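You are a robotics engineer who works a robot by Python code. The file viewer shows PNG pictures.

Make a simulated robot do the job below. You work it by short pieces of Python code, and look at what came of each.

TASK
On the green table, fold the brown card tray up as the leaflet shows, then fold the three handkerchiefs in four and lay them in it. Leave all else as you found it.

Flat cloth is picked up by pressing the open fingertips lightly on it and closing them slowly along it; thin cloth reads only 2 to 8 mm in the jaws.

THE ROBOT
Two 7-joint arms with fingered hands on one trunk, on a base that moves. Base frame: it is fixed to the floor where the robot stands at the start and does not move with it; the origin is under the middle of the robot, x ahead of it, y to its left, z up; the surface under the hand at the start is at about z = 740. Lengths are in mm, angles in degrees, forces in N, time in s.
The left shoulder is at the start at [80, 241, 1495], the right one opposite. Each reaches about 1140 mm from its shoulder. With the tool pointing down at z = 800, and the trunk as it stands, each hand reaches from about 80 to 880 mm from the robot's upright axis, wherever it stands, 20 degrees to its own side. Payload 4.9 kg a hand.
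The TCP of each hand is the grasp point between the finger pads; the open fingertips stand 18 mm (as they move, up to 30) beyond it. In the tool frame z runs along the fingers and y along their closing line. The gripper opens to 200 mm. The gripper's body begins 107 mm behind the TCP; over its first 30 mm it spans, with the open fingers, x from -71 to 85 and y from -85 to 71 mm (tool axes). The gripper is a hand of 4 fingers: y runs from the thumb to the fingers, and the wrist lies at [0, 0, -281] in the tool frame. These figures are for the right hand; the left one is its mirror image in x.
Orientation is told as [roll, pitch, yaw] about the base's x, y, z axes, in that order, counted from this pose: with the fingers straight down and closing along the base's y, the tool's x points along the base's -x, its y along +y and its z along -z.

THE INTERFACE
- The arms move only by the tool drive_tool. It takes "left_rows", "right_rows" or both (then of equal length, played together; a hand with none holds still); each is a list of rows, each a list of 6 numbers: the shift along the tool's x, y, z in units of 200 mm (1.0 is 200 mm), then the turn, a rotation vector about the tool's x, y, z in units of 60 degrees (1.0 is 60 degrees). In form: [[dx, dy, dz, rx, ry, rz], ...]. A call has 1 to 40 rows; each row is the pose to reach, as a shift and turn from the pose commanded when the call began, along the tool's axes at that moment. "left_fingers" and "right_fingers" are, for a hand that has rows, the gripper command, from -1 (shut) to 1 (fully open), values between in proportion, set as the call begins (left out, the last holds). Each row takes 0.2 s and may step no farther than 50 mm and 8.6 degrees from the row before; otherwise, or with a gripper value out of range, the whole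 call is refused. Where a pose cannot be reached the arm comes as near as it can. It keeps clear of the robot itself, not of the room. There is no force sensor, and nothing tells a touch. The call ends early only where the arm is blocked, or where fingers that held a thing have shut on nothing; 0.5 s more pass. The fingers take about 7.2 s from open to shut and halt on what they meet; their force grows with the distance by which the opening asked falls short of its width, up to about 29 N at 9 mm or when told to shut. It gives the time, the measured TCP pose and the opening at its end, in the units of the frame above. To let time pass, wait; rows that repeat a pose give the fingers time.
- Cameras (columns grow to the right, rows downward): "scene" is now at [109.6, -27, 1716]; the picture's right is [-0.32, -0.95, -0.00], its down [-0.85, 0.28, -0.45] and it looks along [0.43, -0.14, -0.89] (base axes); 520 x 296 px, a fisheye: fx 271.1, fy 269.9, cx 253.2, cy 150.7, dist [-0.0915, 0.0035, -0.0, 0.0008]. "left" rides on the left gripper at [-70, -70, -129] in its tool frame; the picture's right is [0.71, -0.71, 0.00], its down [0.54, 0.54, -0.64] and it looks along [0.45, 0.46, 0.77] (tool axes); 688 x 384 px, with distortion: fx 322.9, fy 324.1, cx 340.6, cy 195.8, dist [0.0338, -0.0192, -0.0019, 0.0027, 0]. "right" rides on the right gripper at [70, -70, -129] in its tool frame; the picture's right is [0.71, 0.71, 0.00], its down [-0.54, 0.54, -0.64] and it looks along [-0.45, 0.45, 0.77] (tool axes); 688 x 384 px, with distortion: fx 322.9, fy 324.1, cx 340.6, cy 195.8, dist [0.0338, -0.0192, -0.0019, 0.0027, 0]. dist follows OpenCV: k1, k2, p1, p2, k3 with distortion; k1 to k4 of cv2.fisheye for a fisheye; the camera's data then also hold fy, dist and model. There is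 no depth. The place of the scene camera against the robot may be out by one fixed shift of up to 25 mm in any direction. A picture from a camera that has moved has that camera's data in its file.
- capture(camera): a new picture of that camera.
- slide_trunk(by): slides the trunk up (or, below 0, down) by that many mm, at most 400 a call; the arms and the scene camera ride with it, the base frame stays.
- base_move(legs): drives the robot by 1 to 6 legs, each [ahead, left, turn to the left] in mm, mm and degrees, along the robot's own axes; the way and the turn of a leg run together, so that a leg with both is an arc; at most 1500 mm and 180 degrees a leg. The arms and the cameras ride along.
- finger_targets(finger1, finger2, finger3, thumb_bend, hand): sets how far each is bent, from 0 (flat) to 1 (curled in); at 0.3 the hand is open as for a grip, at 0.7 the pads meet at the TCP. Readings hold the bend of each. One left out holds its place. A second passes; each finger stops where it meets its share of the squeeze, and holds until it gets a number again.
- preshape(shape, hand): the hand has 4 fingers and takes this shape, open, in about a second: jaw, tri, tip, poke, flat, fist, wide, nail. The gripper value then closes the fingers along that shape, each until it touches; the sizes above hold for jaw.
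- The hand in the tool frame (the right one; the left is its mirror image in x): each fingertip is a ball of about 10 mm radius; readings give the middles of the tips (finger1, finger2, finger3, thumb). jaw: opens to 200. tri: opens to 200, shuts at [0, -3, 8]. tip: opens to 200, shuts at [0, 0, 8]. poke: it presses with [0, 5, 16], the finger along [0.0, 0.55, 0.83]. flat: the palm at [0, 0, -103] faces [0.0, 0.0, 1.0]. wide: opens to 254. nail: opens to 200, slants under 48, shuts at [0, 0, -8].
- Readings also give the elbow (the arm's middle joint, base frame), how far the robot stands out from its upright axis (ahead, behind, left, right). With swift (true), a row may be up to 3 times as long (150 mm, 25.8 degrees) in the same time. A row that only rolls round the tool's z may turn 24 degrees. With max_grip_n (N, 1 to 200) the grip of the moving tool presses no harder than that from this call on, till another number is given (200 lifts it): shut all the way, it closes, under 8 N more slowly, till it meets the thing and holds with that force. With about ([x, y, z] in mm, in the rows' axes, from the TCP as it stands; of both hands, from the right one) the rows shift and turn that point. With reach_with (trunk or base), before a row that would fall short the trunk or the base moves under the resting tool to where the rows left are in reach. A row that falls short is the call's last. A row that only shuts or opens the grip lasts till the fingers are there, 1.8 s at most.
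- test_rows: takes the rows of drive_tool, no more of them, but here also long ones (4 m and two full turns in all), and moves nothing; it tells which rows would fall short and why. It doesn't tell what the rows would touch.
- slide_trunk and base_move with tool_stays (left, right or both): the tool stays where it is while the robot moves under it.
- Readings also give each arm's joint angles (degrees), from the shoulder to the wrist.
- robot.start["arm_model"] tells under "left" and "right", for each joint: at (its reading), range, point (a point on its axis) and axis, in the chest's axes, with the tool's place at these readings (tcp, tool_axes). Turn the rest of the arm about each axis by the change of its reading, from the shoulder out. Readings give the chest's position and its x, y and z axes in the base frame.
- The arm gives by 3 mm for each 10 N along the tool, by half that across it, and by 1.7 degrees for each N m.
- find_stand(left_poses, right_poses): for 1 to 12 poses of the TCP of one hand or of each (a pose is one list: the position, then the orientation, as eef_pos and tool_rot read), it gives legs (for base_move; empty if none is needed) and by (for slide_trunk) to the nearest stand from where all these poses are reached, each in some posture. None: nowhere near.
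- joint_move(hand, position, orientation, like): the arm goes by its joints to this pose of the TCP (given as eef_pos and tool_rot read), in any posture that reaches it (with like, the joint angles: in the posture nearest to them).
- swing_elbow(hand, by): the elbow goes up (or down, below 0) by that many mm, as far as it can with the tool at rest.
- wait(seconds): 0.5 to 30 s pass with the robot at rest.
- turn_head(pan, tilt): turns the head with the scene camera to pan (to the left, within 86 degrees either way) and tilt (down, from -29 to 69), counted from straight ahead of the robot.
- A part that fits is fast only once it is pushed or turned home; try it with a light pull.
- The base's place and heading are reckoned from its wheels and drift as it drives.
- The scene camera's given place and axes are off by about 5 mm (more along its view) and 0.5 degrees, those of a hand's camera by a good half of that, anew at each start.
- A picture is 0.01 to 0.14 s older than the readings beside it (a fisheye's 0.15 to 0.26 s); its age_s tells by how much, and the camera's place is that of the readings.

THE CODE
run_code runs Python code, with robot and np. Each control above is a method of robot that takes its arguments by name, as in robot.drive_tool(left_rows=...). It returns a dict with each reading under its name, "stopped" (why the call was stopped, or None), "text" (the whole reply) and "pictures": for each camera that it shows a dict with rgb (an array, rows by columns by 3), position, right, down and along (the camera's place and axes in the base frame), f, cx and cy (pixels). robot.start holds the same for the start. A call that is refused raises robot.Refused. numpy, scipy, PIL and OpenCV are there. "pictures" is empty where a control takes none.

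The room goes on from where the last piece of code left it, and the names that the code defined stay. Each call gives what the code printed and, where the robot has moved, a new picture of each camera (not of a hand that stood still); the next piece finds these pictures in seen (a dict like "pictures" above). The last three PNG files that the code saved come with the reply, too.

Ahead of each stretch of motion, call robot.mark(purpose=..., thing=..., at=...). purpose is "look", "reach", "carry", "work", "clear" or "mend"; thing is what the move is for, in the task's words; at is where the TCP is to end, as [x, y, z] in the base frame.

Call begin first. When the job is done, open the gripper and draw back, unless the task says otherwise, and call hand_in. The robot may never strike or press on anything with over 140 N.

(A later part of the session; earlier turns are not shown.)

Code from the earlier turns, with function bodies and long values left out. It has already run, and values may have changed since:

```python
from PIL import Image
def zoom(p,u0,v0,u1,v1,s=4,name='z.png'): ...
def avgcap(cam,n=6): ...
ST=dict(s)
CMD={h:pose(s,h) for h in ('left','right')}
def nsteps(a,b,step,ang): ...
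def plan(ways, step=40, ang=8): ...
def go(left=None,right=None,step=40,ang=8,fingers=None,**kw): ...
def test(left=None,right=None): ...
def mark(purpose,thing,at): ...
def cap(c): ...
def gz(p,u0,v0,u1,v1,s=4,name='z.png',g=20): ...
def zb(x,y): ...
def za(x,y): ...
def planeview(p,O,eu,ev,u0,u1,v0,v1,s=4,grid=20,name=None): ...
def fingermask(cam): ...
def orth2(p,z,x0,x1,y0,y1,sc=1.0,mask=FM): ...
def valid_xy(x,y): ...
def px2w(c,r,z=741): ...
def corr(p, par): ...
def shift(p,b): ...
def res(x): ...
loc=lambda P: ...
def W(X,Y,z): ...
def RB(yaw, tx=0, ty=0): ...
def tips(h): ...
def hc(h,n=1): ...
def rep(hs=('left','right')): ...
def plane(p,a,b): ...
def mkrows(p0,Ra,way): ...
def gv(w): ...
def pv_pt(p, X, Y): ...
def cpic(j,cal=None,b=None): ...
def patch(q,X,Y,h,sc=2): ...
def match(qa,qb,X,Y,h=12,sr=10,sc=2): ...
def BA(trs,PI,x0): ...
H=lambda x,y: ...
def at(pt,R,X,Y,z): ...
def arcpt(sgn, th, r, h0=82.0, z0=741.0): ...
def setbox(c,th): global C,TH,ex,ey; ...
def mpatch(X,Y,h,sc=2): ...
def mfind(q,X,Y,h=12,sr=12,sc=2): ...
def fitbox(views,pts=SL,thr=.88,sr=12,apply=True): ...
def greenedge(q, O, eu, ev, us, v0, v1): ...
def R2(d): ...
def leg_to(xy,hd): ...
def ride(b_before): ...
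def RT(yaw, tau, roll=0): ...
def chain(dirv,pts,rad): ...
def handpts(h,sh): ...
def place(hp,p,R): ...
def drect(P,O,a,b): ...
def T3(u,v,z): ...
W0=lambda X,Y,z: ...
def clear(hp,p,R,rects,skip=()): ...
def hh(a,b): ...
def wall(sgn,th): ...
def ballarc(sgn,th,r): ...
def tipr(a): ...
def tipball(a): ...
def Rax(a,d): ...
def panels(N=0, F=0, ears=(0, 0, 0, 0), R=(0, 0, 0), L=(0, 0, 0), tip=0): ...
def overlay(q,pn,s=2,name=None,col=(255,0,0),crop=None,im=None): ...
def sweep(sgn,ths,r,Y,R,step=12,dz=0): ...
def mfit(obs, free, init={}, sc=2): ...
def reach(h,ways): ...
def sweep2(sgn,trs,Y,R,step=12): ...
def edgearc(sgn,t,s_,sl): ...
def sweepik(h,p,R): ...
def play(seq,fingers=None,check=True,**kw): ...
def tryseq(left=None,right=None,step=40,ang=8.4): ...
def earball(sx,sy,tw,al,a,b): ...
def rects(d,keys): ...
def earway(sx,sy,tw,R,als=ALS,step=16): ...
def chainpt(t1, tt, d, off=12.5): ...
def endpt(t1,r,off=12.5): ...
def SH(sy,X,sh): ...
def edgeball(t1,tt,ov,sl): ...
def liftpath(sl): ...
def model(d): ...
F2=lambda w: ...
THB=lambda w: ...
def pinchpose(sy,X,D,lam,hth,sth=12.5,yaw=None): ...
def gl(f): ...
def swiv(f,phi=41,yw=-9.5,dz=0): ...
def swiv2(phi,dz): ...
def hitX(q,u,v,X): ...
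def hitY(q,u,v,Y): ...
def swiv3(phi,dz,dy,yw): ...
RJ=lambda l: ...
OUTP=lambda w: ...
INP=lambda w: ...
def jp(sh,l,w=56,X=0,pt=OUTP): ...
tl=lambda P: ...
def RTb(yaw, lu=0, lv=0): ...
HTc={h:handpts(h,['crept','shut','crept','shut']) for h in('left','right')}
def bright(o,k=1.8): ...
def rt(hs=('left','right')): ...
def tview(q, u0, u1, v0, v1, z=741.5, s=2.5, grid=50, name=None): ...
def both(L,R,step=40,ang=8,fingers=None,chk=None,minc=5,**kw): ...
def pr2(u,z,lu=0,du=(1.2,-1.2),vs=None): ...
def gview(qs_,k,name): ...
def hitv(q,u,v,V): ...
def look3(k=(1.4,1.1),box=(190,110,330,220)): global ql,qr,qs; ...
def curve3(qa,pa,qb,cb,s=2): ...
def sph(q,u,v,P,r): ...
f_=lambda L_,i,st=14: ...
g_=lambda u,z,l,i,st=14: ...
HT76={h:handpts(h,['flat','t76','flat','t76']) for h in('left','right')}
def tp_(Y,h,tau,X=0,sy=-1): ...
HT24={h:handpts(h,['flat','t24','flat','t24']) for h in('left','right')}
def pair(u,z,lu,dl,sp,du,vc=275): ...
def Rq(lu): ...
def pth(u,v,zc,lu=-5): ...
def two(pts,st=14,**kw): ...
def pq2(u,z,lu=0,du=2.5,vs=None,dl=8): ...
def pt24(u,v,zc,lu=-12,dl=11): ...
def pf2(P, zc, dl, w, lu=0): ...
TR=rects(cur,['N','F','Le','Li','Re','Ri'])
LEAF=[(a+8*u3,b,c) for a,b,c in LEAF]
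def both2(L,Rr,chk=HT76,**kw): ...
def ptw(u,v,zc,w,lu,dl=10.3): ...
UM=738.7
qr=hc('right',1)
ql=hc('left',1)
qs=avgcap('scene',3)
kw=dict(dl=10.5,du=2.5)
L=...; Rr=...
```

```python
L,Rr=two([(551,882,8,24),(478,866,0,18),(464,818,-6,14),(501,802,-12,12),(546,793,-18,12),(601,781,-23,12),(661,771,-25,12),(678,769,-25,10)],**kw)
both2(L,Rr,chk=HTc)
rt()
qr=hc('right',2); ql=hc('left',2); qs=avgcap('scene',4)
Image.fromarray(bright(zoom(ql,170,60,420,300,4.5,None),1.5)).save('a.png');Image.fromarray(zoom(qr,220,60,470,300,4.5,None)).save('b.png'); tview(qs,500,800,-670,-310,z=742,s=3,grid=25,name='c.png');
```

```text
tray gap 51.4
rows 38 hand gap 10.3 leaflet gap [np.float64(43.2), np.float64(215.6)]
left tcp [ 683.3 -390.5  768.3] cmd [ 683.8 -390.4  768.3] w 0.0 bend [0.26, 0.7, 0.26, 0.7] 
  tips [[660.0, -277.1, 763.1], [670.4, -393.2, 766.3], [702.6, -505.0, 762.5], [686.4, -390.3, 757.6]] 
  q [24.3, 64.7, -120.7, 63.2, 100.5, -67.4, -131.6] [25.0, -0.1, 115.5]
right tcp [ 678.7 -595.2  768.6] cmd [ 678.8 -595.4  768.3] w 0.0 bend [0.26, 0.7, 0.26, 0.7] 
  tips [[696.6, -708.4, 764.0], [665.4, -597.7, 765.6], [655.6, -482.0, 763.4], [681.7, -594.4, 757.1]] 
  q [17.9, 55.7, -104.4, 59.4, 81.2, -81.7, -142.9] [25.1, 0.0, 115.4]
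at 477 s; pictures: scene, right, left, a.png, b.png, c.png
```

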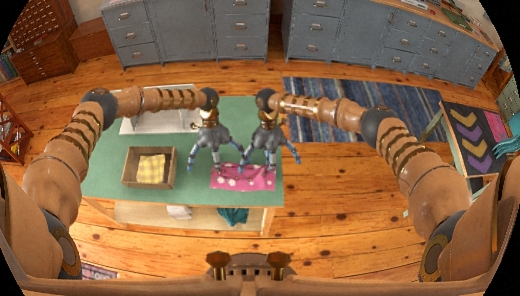

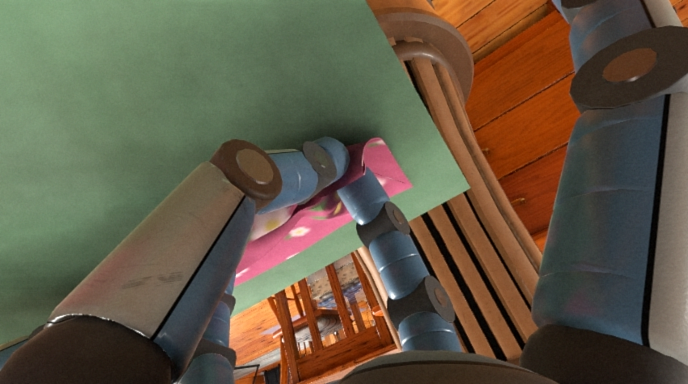

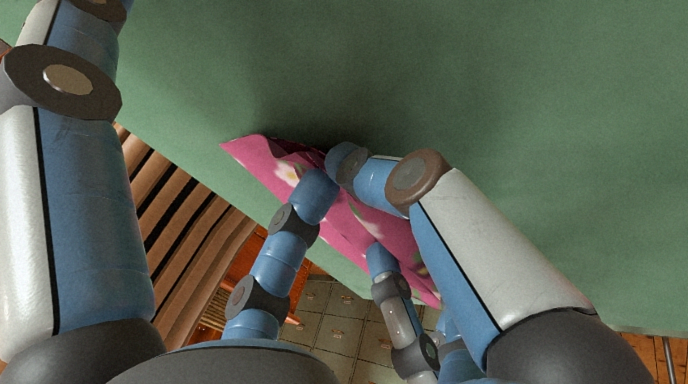

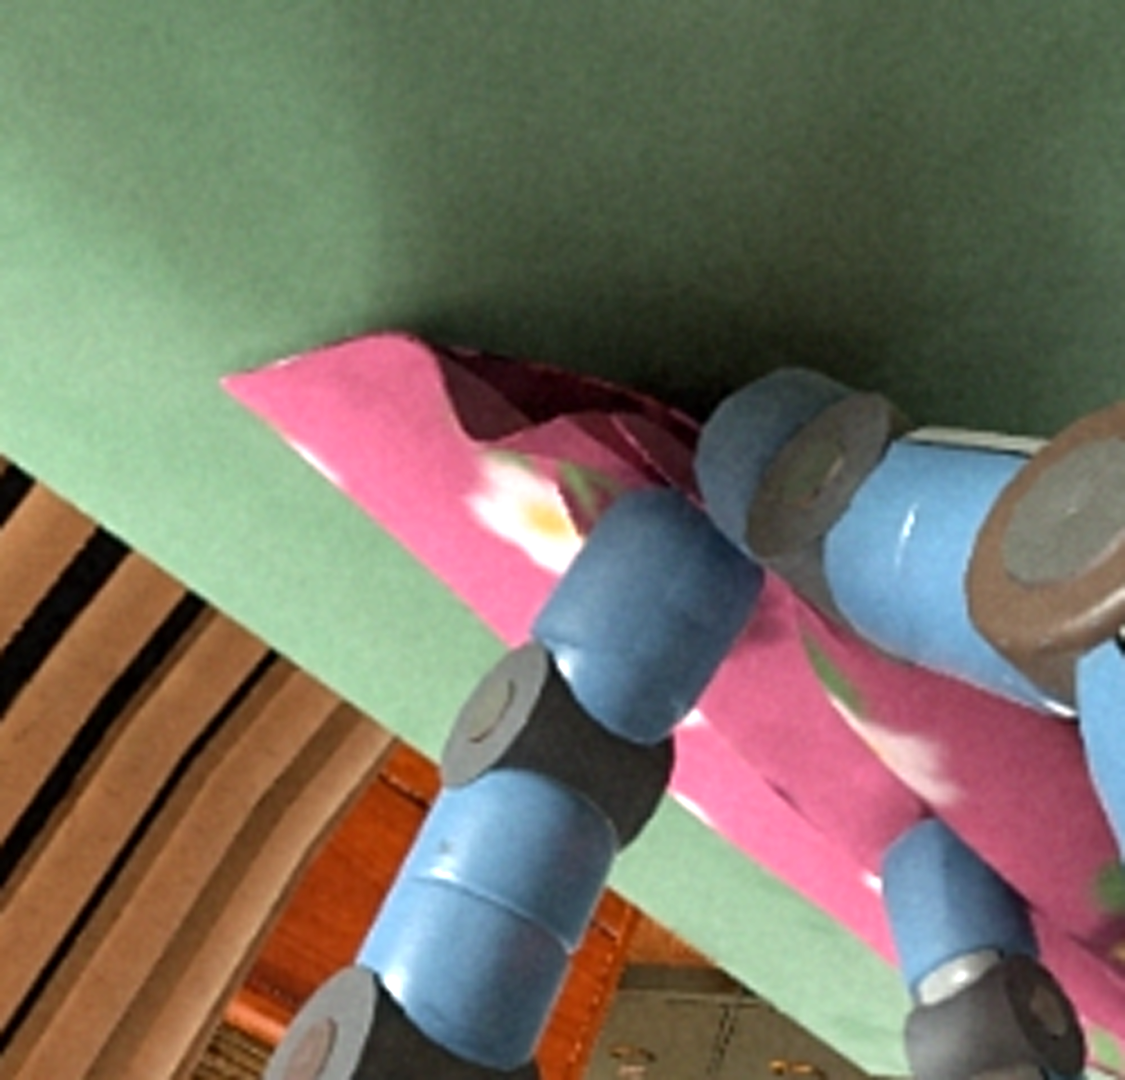

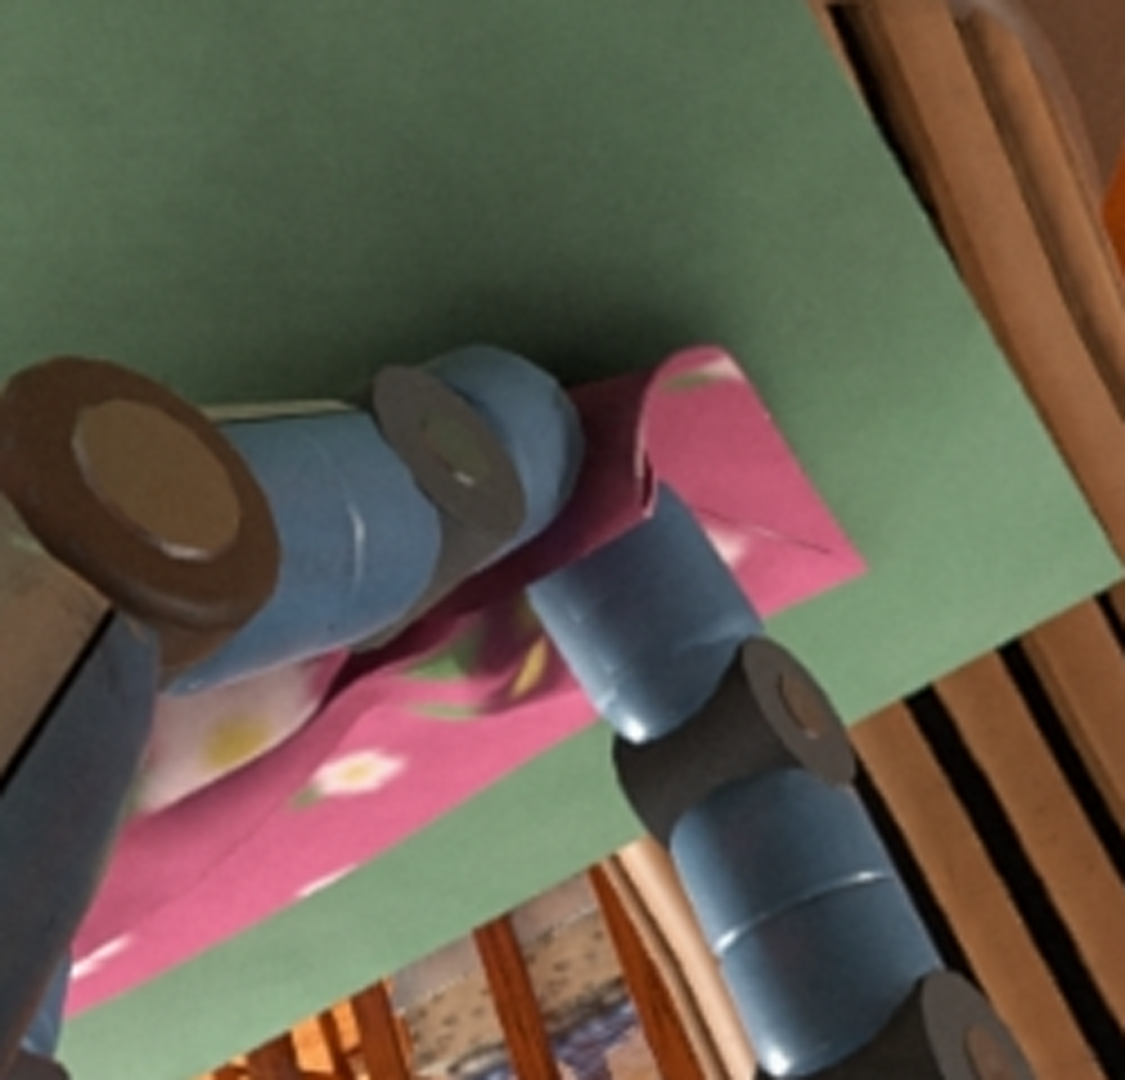

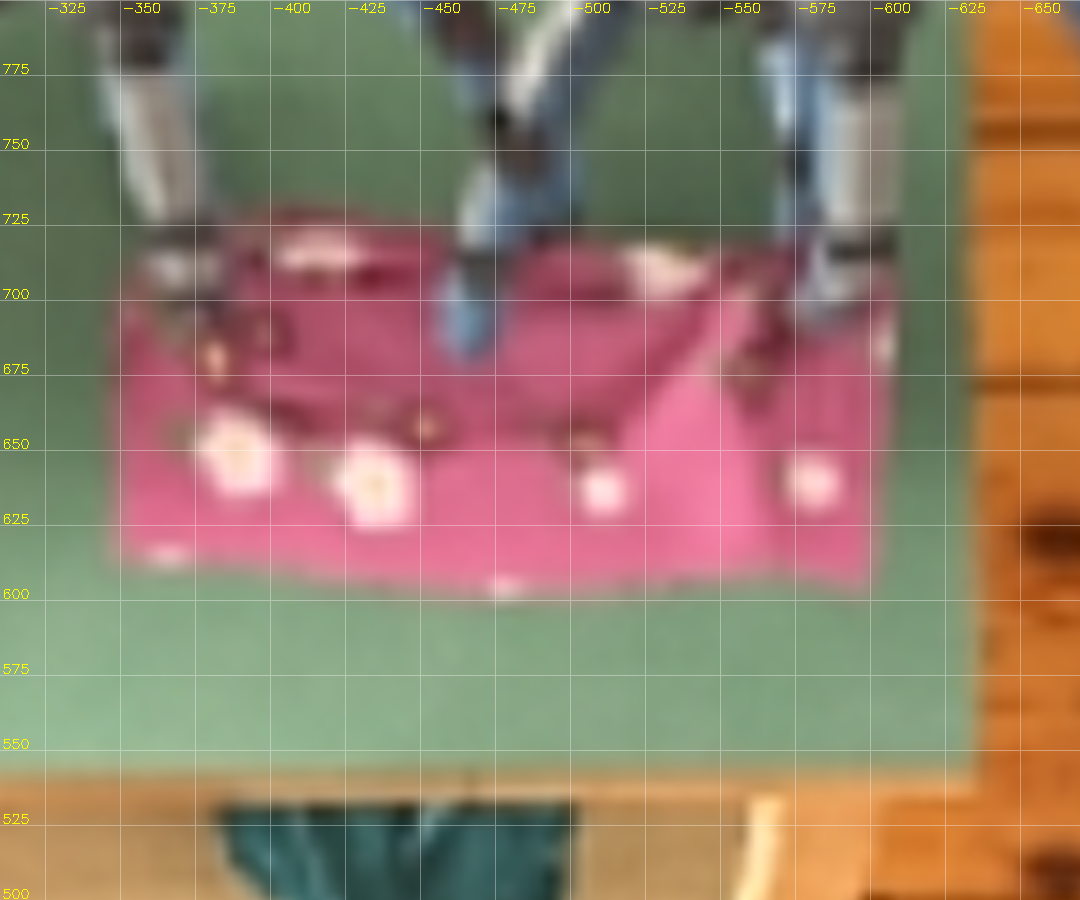

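```python
L,Rr=two([(678,769,-25),(678,770,-25),(680,773,-24,6),(696,780,-21,8),(716,800,-15,12),(712,850,-6,22)],**kw)
mark('clear','pink handkerchief',Rr[-1][0])
try: both2(L,Rr,chk=HT24,fingers={'left':gv(24),'right':gv(24)})
except RuntimeError as e: print(str(e)[-200:])
rt()
qr=hc('right',3); ql=hc('left',3); qs=avgcap('scene',5)
tview(ql,520,780,-670,-330,z=743,s=3.5,grid=25,name='a.png');tview(qr,520,780,-670,-330,z=743,s=3.5,grid=25,name='b.png'); tview(qs,545,805,-655,-315,z=743,s=3.5,grid=25,name='c.png');
```

```text
tray gap 18.8
rows 12 hand gap 11.7 leaflet gap [np.float64(43.2), np.float64(215.6)]
left tcp [ 714.7 -391.3  849.9] cmd [ 715.3 -390.8  850. ] w 24.1 bend [0.0, 0.65, 0.0, 0.65] 
  tips [[689.2, -247.7, 863.0], [693.0, -395.4, 844.1], [743.1, -534.7, 862.0], [735.5, -388.4, 839.7]] 
  q [29.6, 78.3, -126.0, 89.4, 82.6, -55.9, -105.6] [5.7, 0.1, 115.6]
right tcp [ 710.3 -595.9  850.5] cmd [ 710.3 -595.8  850. ] w 24.1 bend [0.0, 0.65, 0.0, 0.65] 
  tips [[738.3, -739.2, 862.4], [687.2, -599.6, 845.3], [685.8, -451.7, 863.7], [731.1, -591.7, 840.1]] 
  q [31.0, 62.8, -108.6, 87.4, 67.3, -75.6, -126.0] [6.2, -0.1, 115.5]
at 480 s; pictures: scene, right, left, a.png, b.png, c.png
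```

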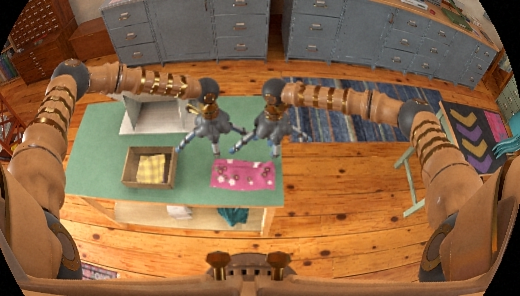

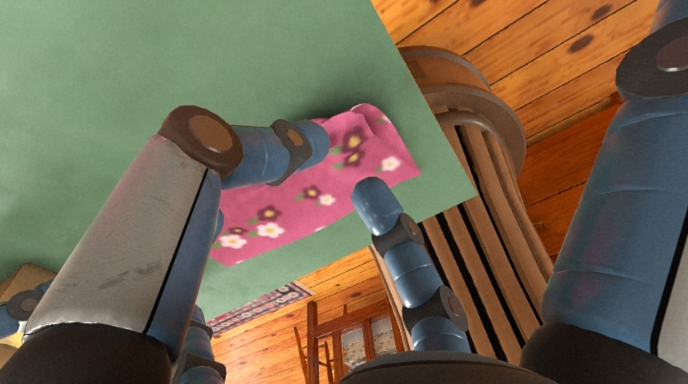

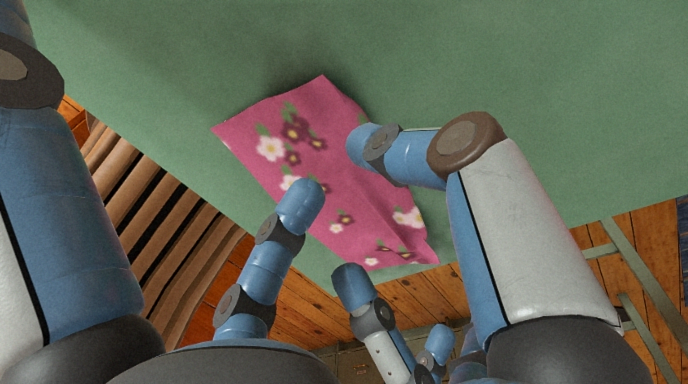

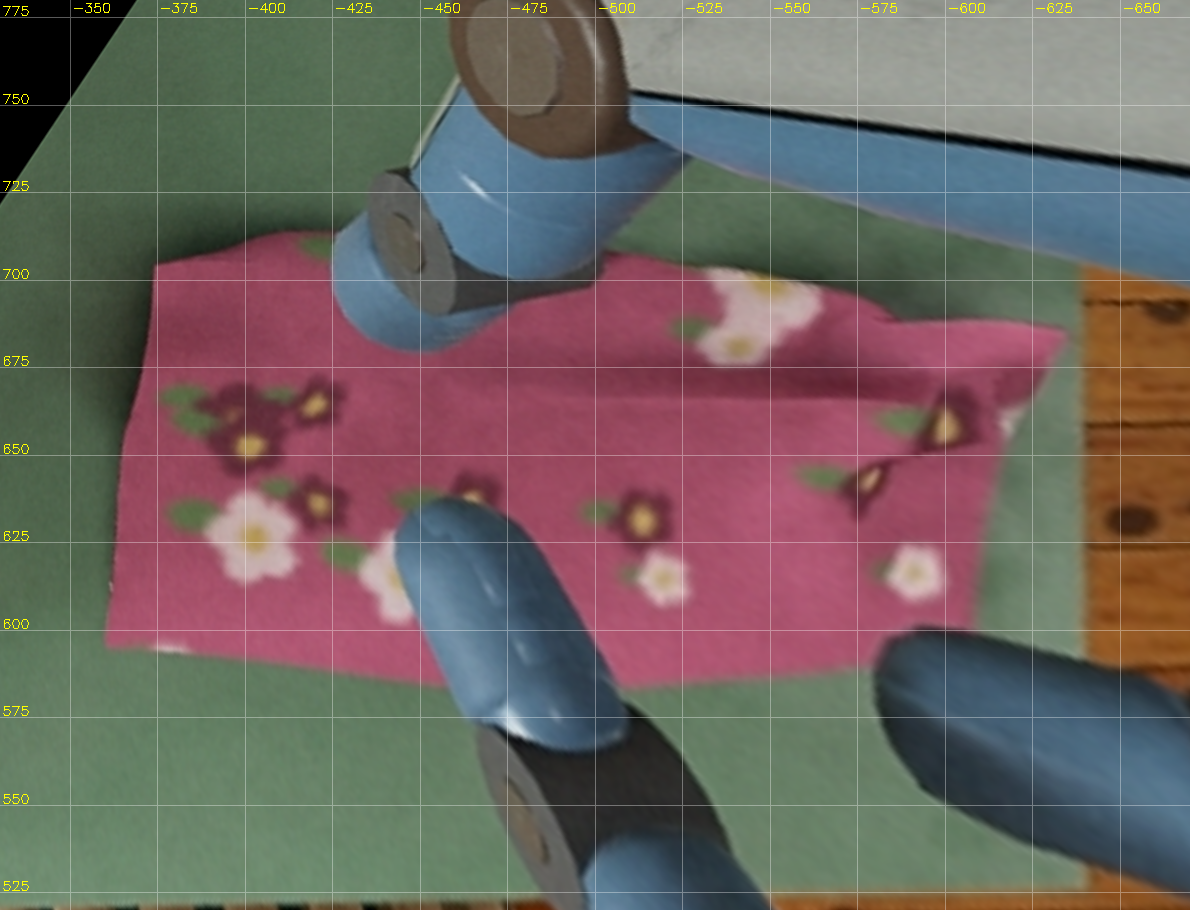

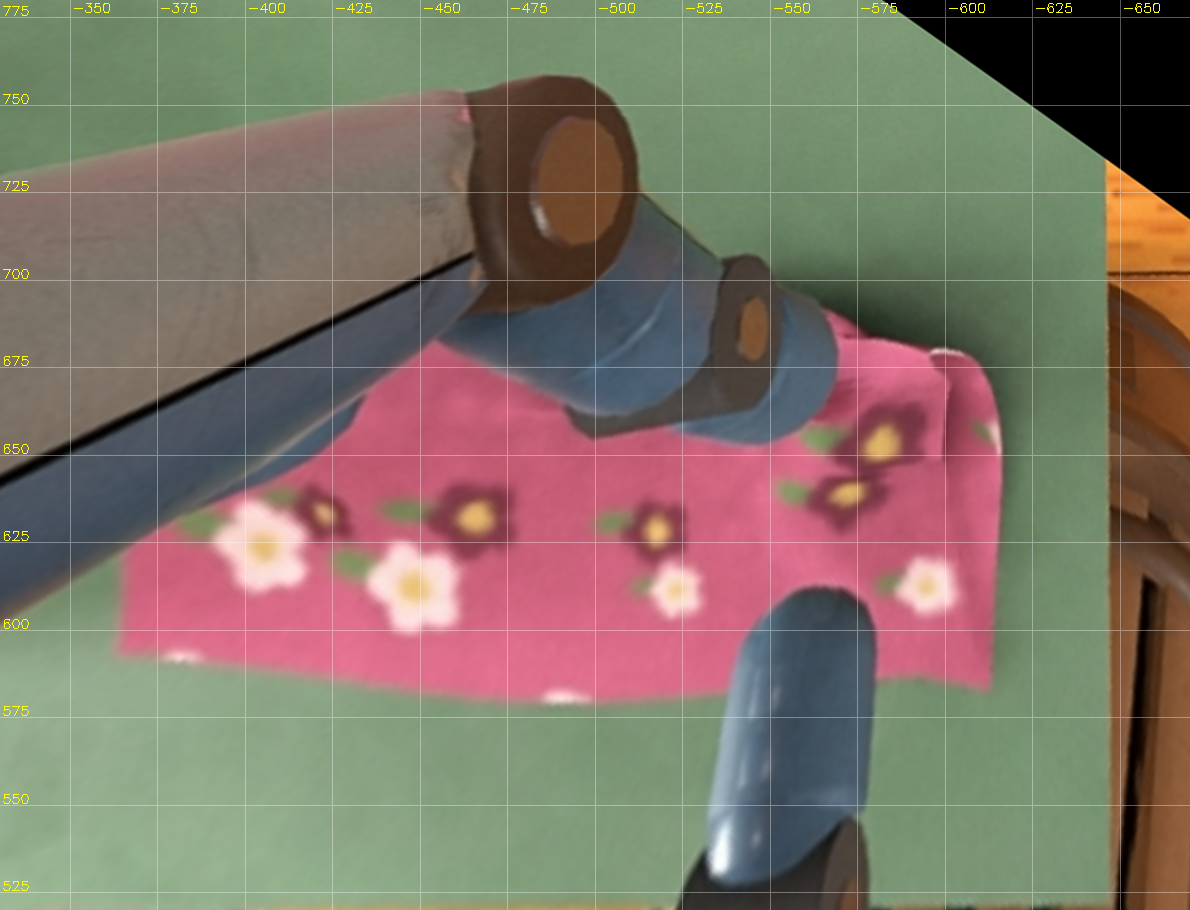

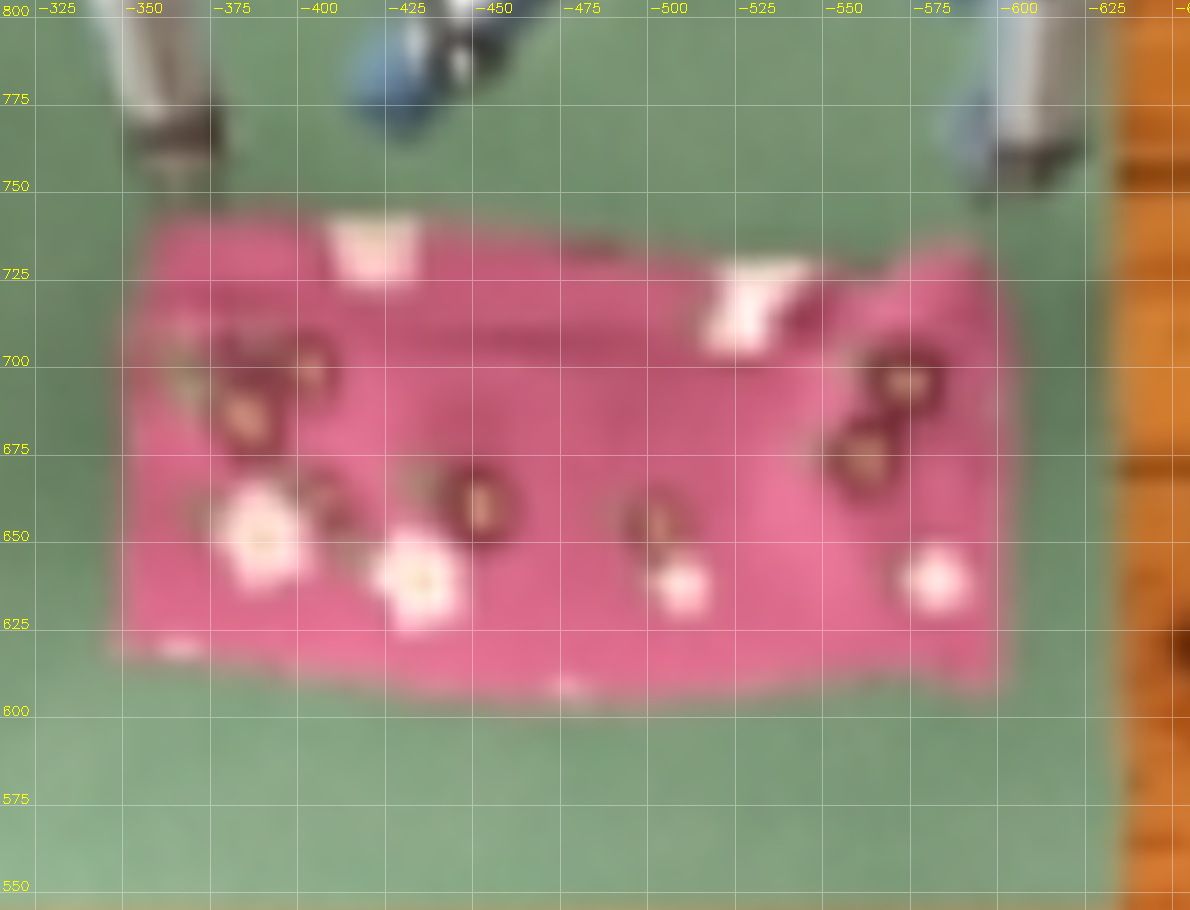

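```python
G2=(644,-487.5); RY=RTb(176.3)
Rr=[(T3(706,-700,872),RTb(100)),(T3(700,-790,885),RTb(100))]+[(T3(700,-790,885),RTb(100))]*3
L=[(T3(700,-400,850),RTb(110),30),(T3(655,-465,815),RTb(165),30),(T3(*G2,782),RY,20),(T3(*G2,766),RY,10),(T3(*G2,756.6),RY,5)]
seq=plan({'left':L,'right':Rr}); print([float(hh(place(HT76['left'],*a),place(HT24['right'],*b))[0]) for a,b in zip(seq['left'],seq['right'])]); print(tryseq(left=L,right=Rr))
mark('reach','pink handkerchief',L[-1][0])
both2(L,Rr,chk=HT76,fingers={'left':gv(62)})
rt(('left',))
qr=hc('right',2); ql=hc('left',2)
tview(ql,520,780,-670,-330,z=743,s=3.5,grid=25,name='a.png');tview(qr,520,780,-670,-330,z=743,s=3.5,grid=25,name='b.png');
```

```text
[26.4, 38.5, 51.7, 66.1, 80.1, 93.9, 100.5, 98.6, 98.1, 98.6, 92.8, 87.3, 78.6, 77.9, 77.7, 77.8, 78.1]
every row is in reach
tray gap 60.4
rows 17 hand gap 26.4 leaflet gap [np.float64(78.8), np.float64(284.1)]
left tcp [ 643.5 -488.1  759.6] cmd [ 644.  -487.5  756.6] w 61.9 bend [0.0, 0.58, 0.0, 0.58] 
  tips [[498.0, -478.1, 772.5], [641.1, -527.5, 750.9], [789.4, -497.7, 772.1], [646.4, -448.4, 751.8]] 
  q [25.7, 60.6, -121.5, 88.3, 56.8, -62.1, -14.8] [-0.3, 0.2, -168.9]
at 485 s; pictures: scene, right, left, a.png, b.png
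```

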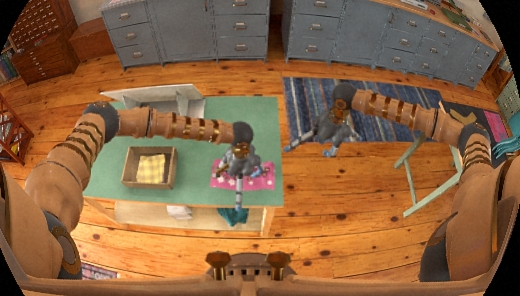

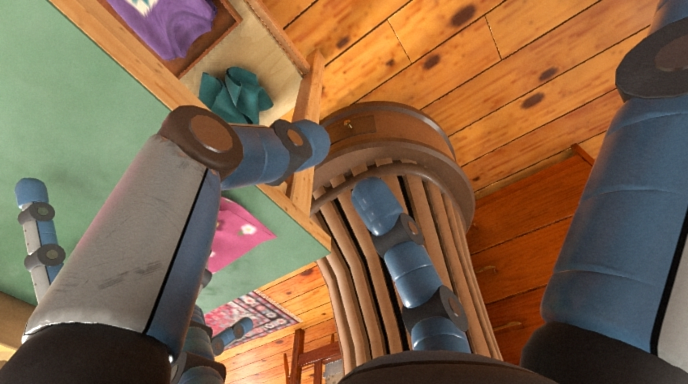

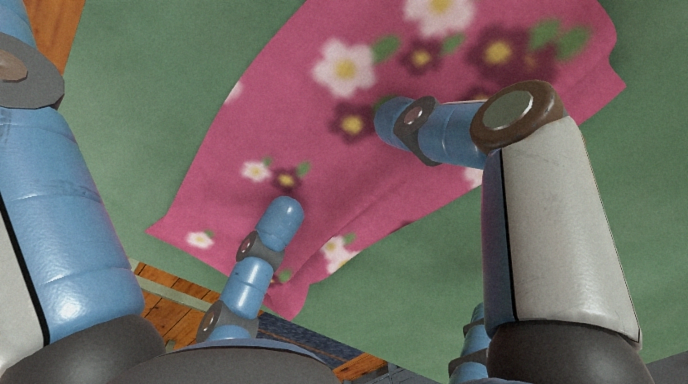

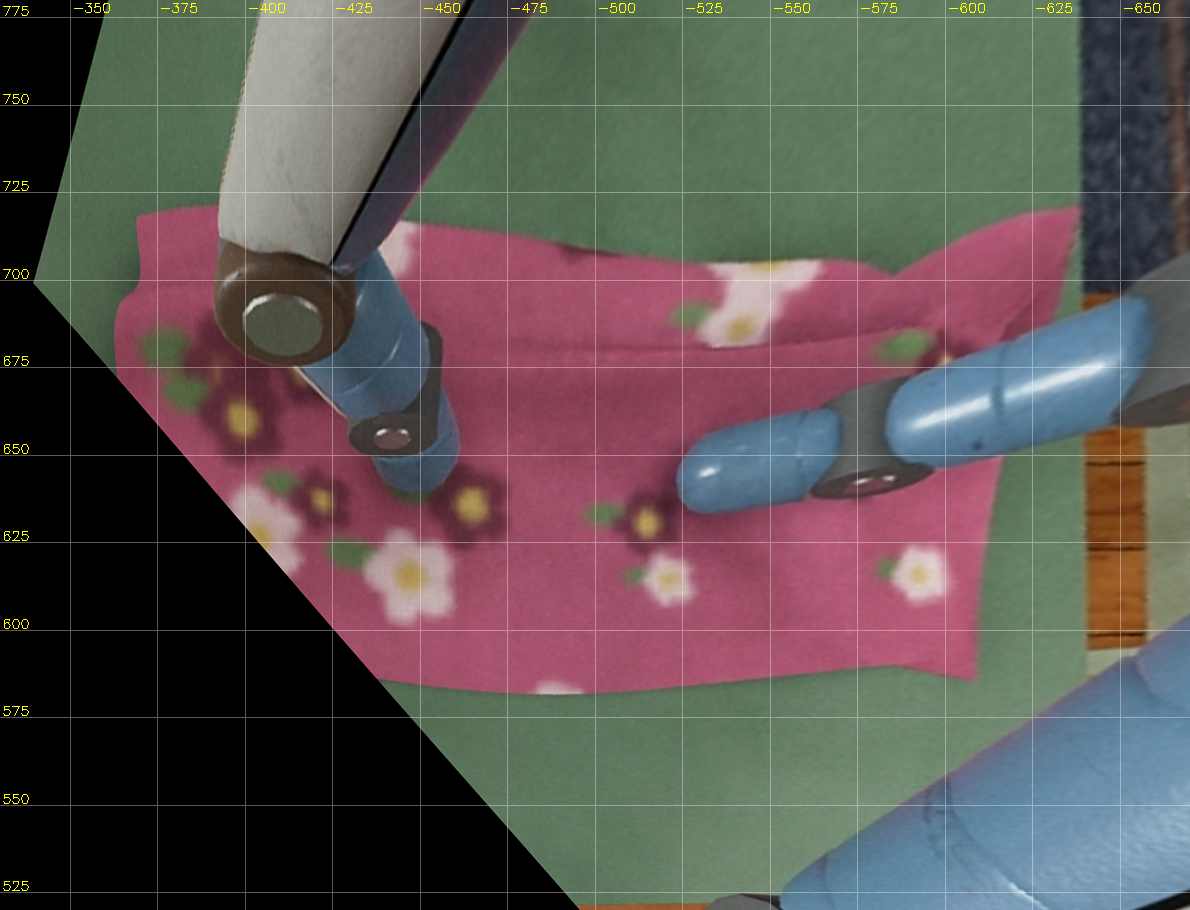

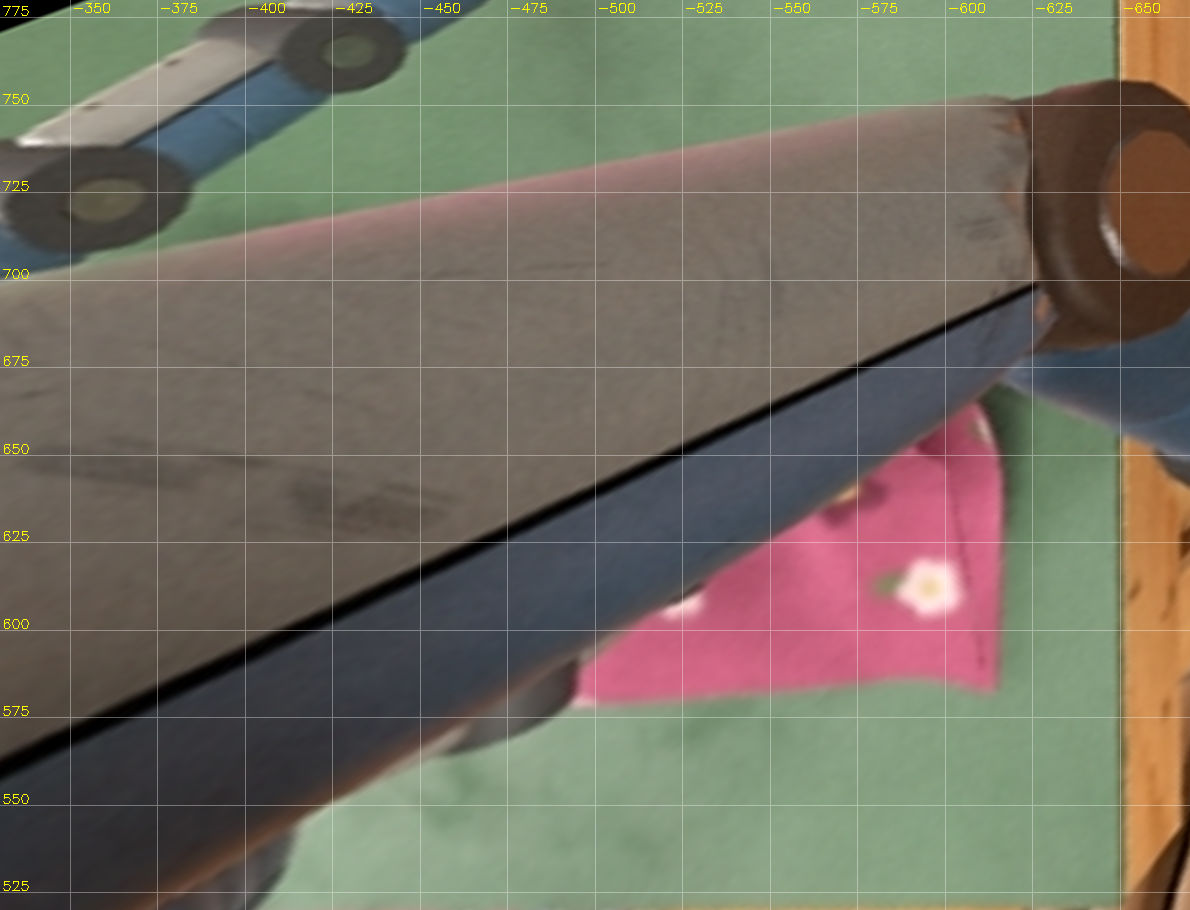

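```python
mark('work','pink handkerchief',CMD['left'][0])
try: play({'left':[CMD['left']]*4},fingers={'left':-1},check=False)
except RuntimeError as e: print(str(e)[-200:])
rt(('left',)); print(ST['time'])
qr=hc('right',1); ql=hc('left',1); qs=avgcap('scene',3)
Image.fromarray(bright(zoom(ql,130,20,530,330,3,None),1.5)).save('a.png'); tview(ql,520,780,-670,-330,z=743,s=3.5,grid=25,name='b.png'); zoom(qs,200,130,300,205,11,'c.png');
```

```text
left tcp [ 643.6 -488.4  759.4] cmd [ 644.  -487.5  756.6] w 2.5 bend [0.25, 0.69, 0.19, 0.7] 
  tips [[526.3, -480.8, 753.9], [643.4, -500.8, 751.9], [768.4, -497.5, 756.8], [644.0, -482.4, 752.5]] 
  q [25.7, 60.6, -121.5, 88.3, 56.8, -62.0, -14.8] [-0.2, 0.1, -168.9]
488.5
at 489 s; pictures: scene, left, a.png, b.png, c.png
```

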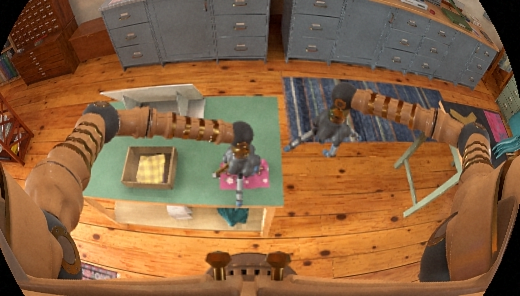

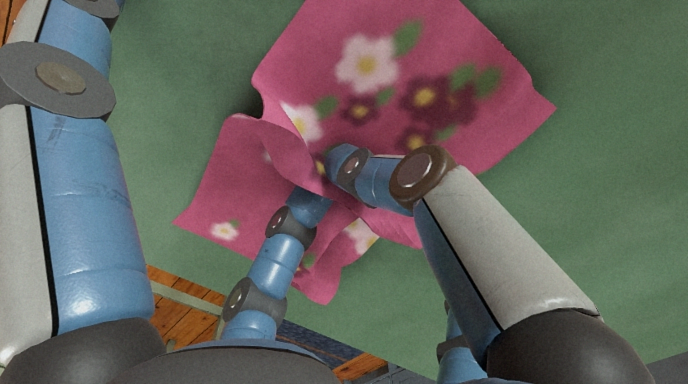

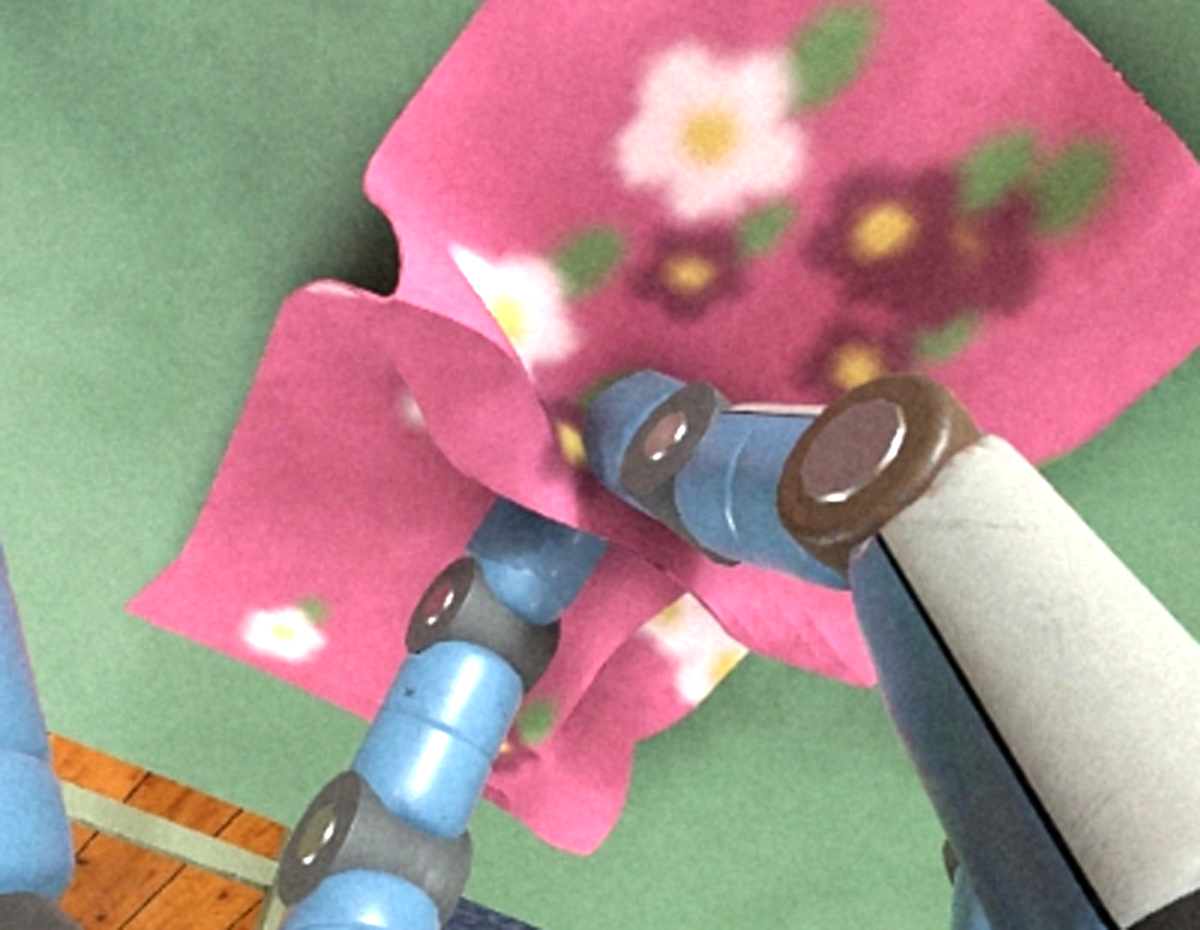

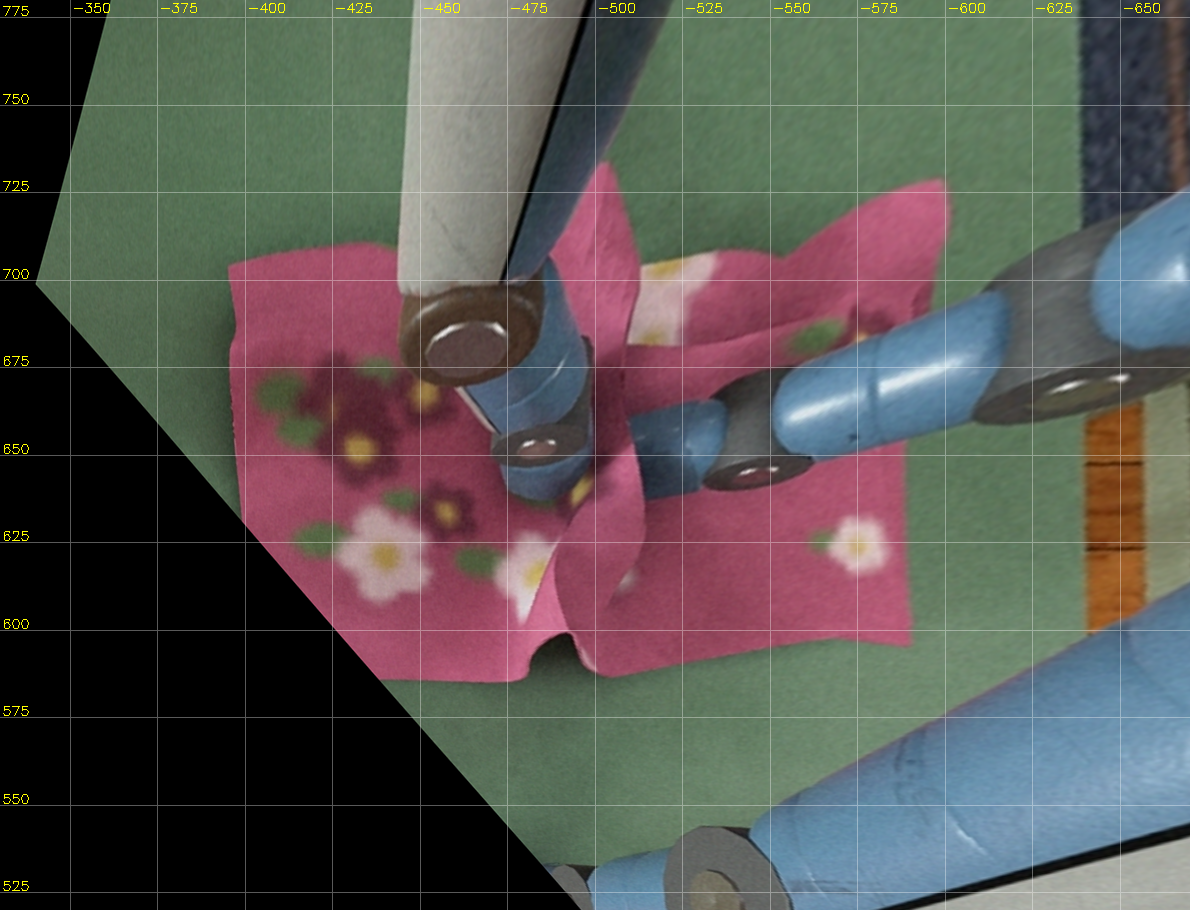

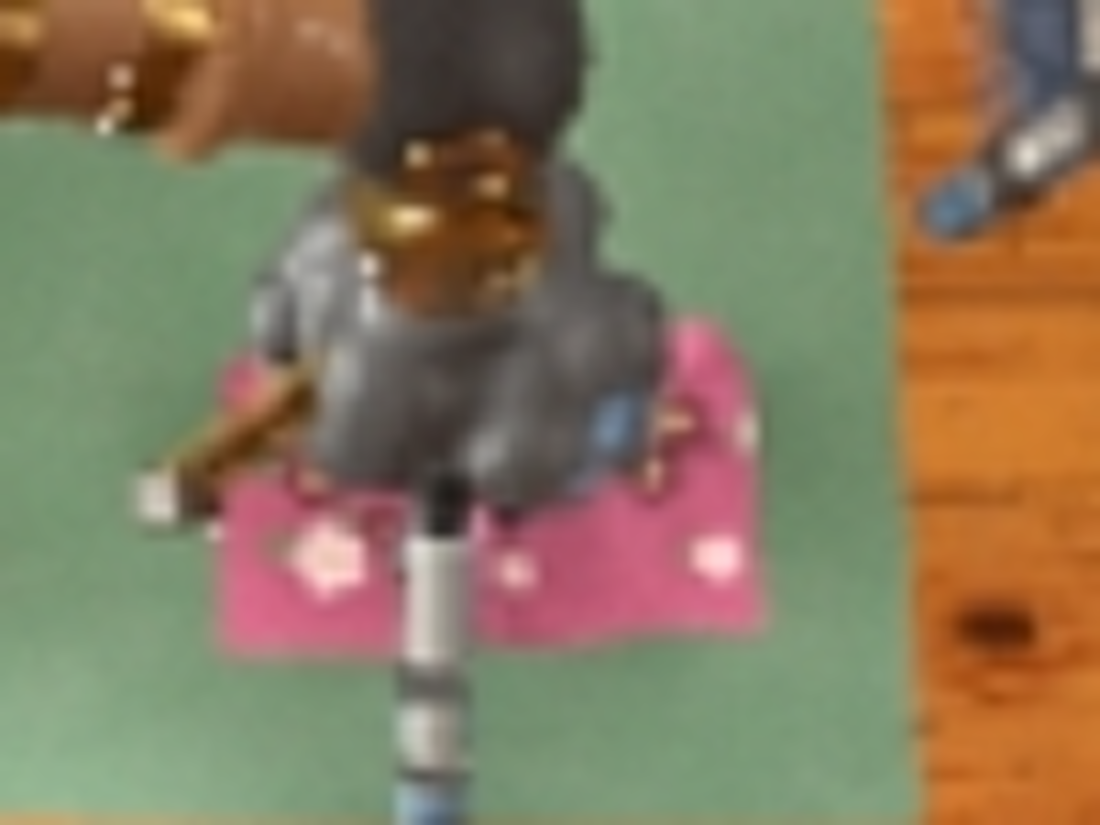

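```python
mark('carry','pink handkerchief',T3(648,-470,885))
go(left=[(T3(*G2,778),RY,7),(T3(*G2,825),RY,11),(T3(648,-474,888),RTb(178),15)])
rt(('left',))
qr=hc('right',1); ql=hc('left',1); qs=avgcap('scene',3)
Image.fromarray(bright(zoom(ql,130,0,530,310,3,None),1.5)).save('a.png'); Image.fromarray(bright(zoom(qr,0,130,300,384,4,None),1.2)).save('b.png'); zoom(qs,200,120,300,205,11,'c.png');
```

```text
left tcp [ 647.5 -473.4  888.5] cmd [ 648. -474.  888.] w 2.5 bend [0.26, 0.69, 0.26, 0.7] 
  tips [[531.9, -468.8, 882.7], [646.7, -486.5, 880.9], [763.7, -478.4, 882.1], [647.8, -467.4, 881.6]] 
  q [31.1, 70.0, -116.7, 104.2, 62.4, -71.0, -10.2] [-0.1, -0.1, -167.3]
at 494 s; pictures: scene, left, a.png, b.png, c.png
```

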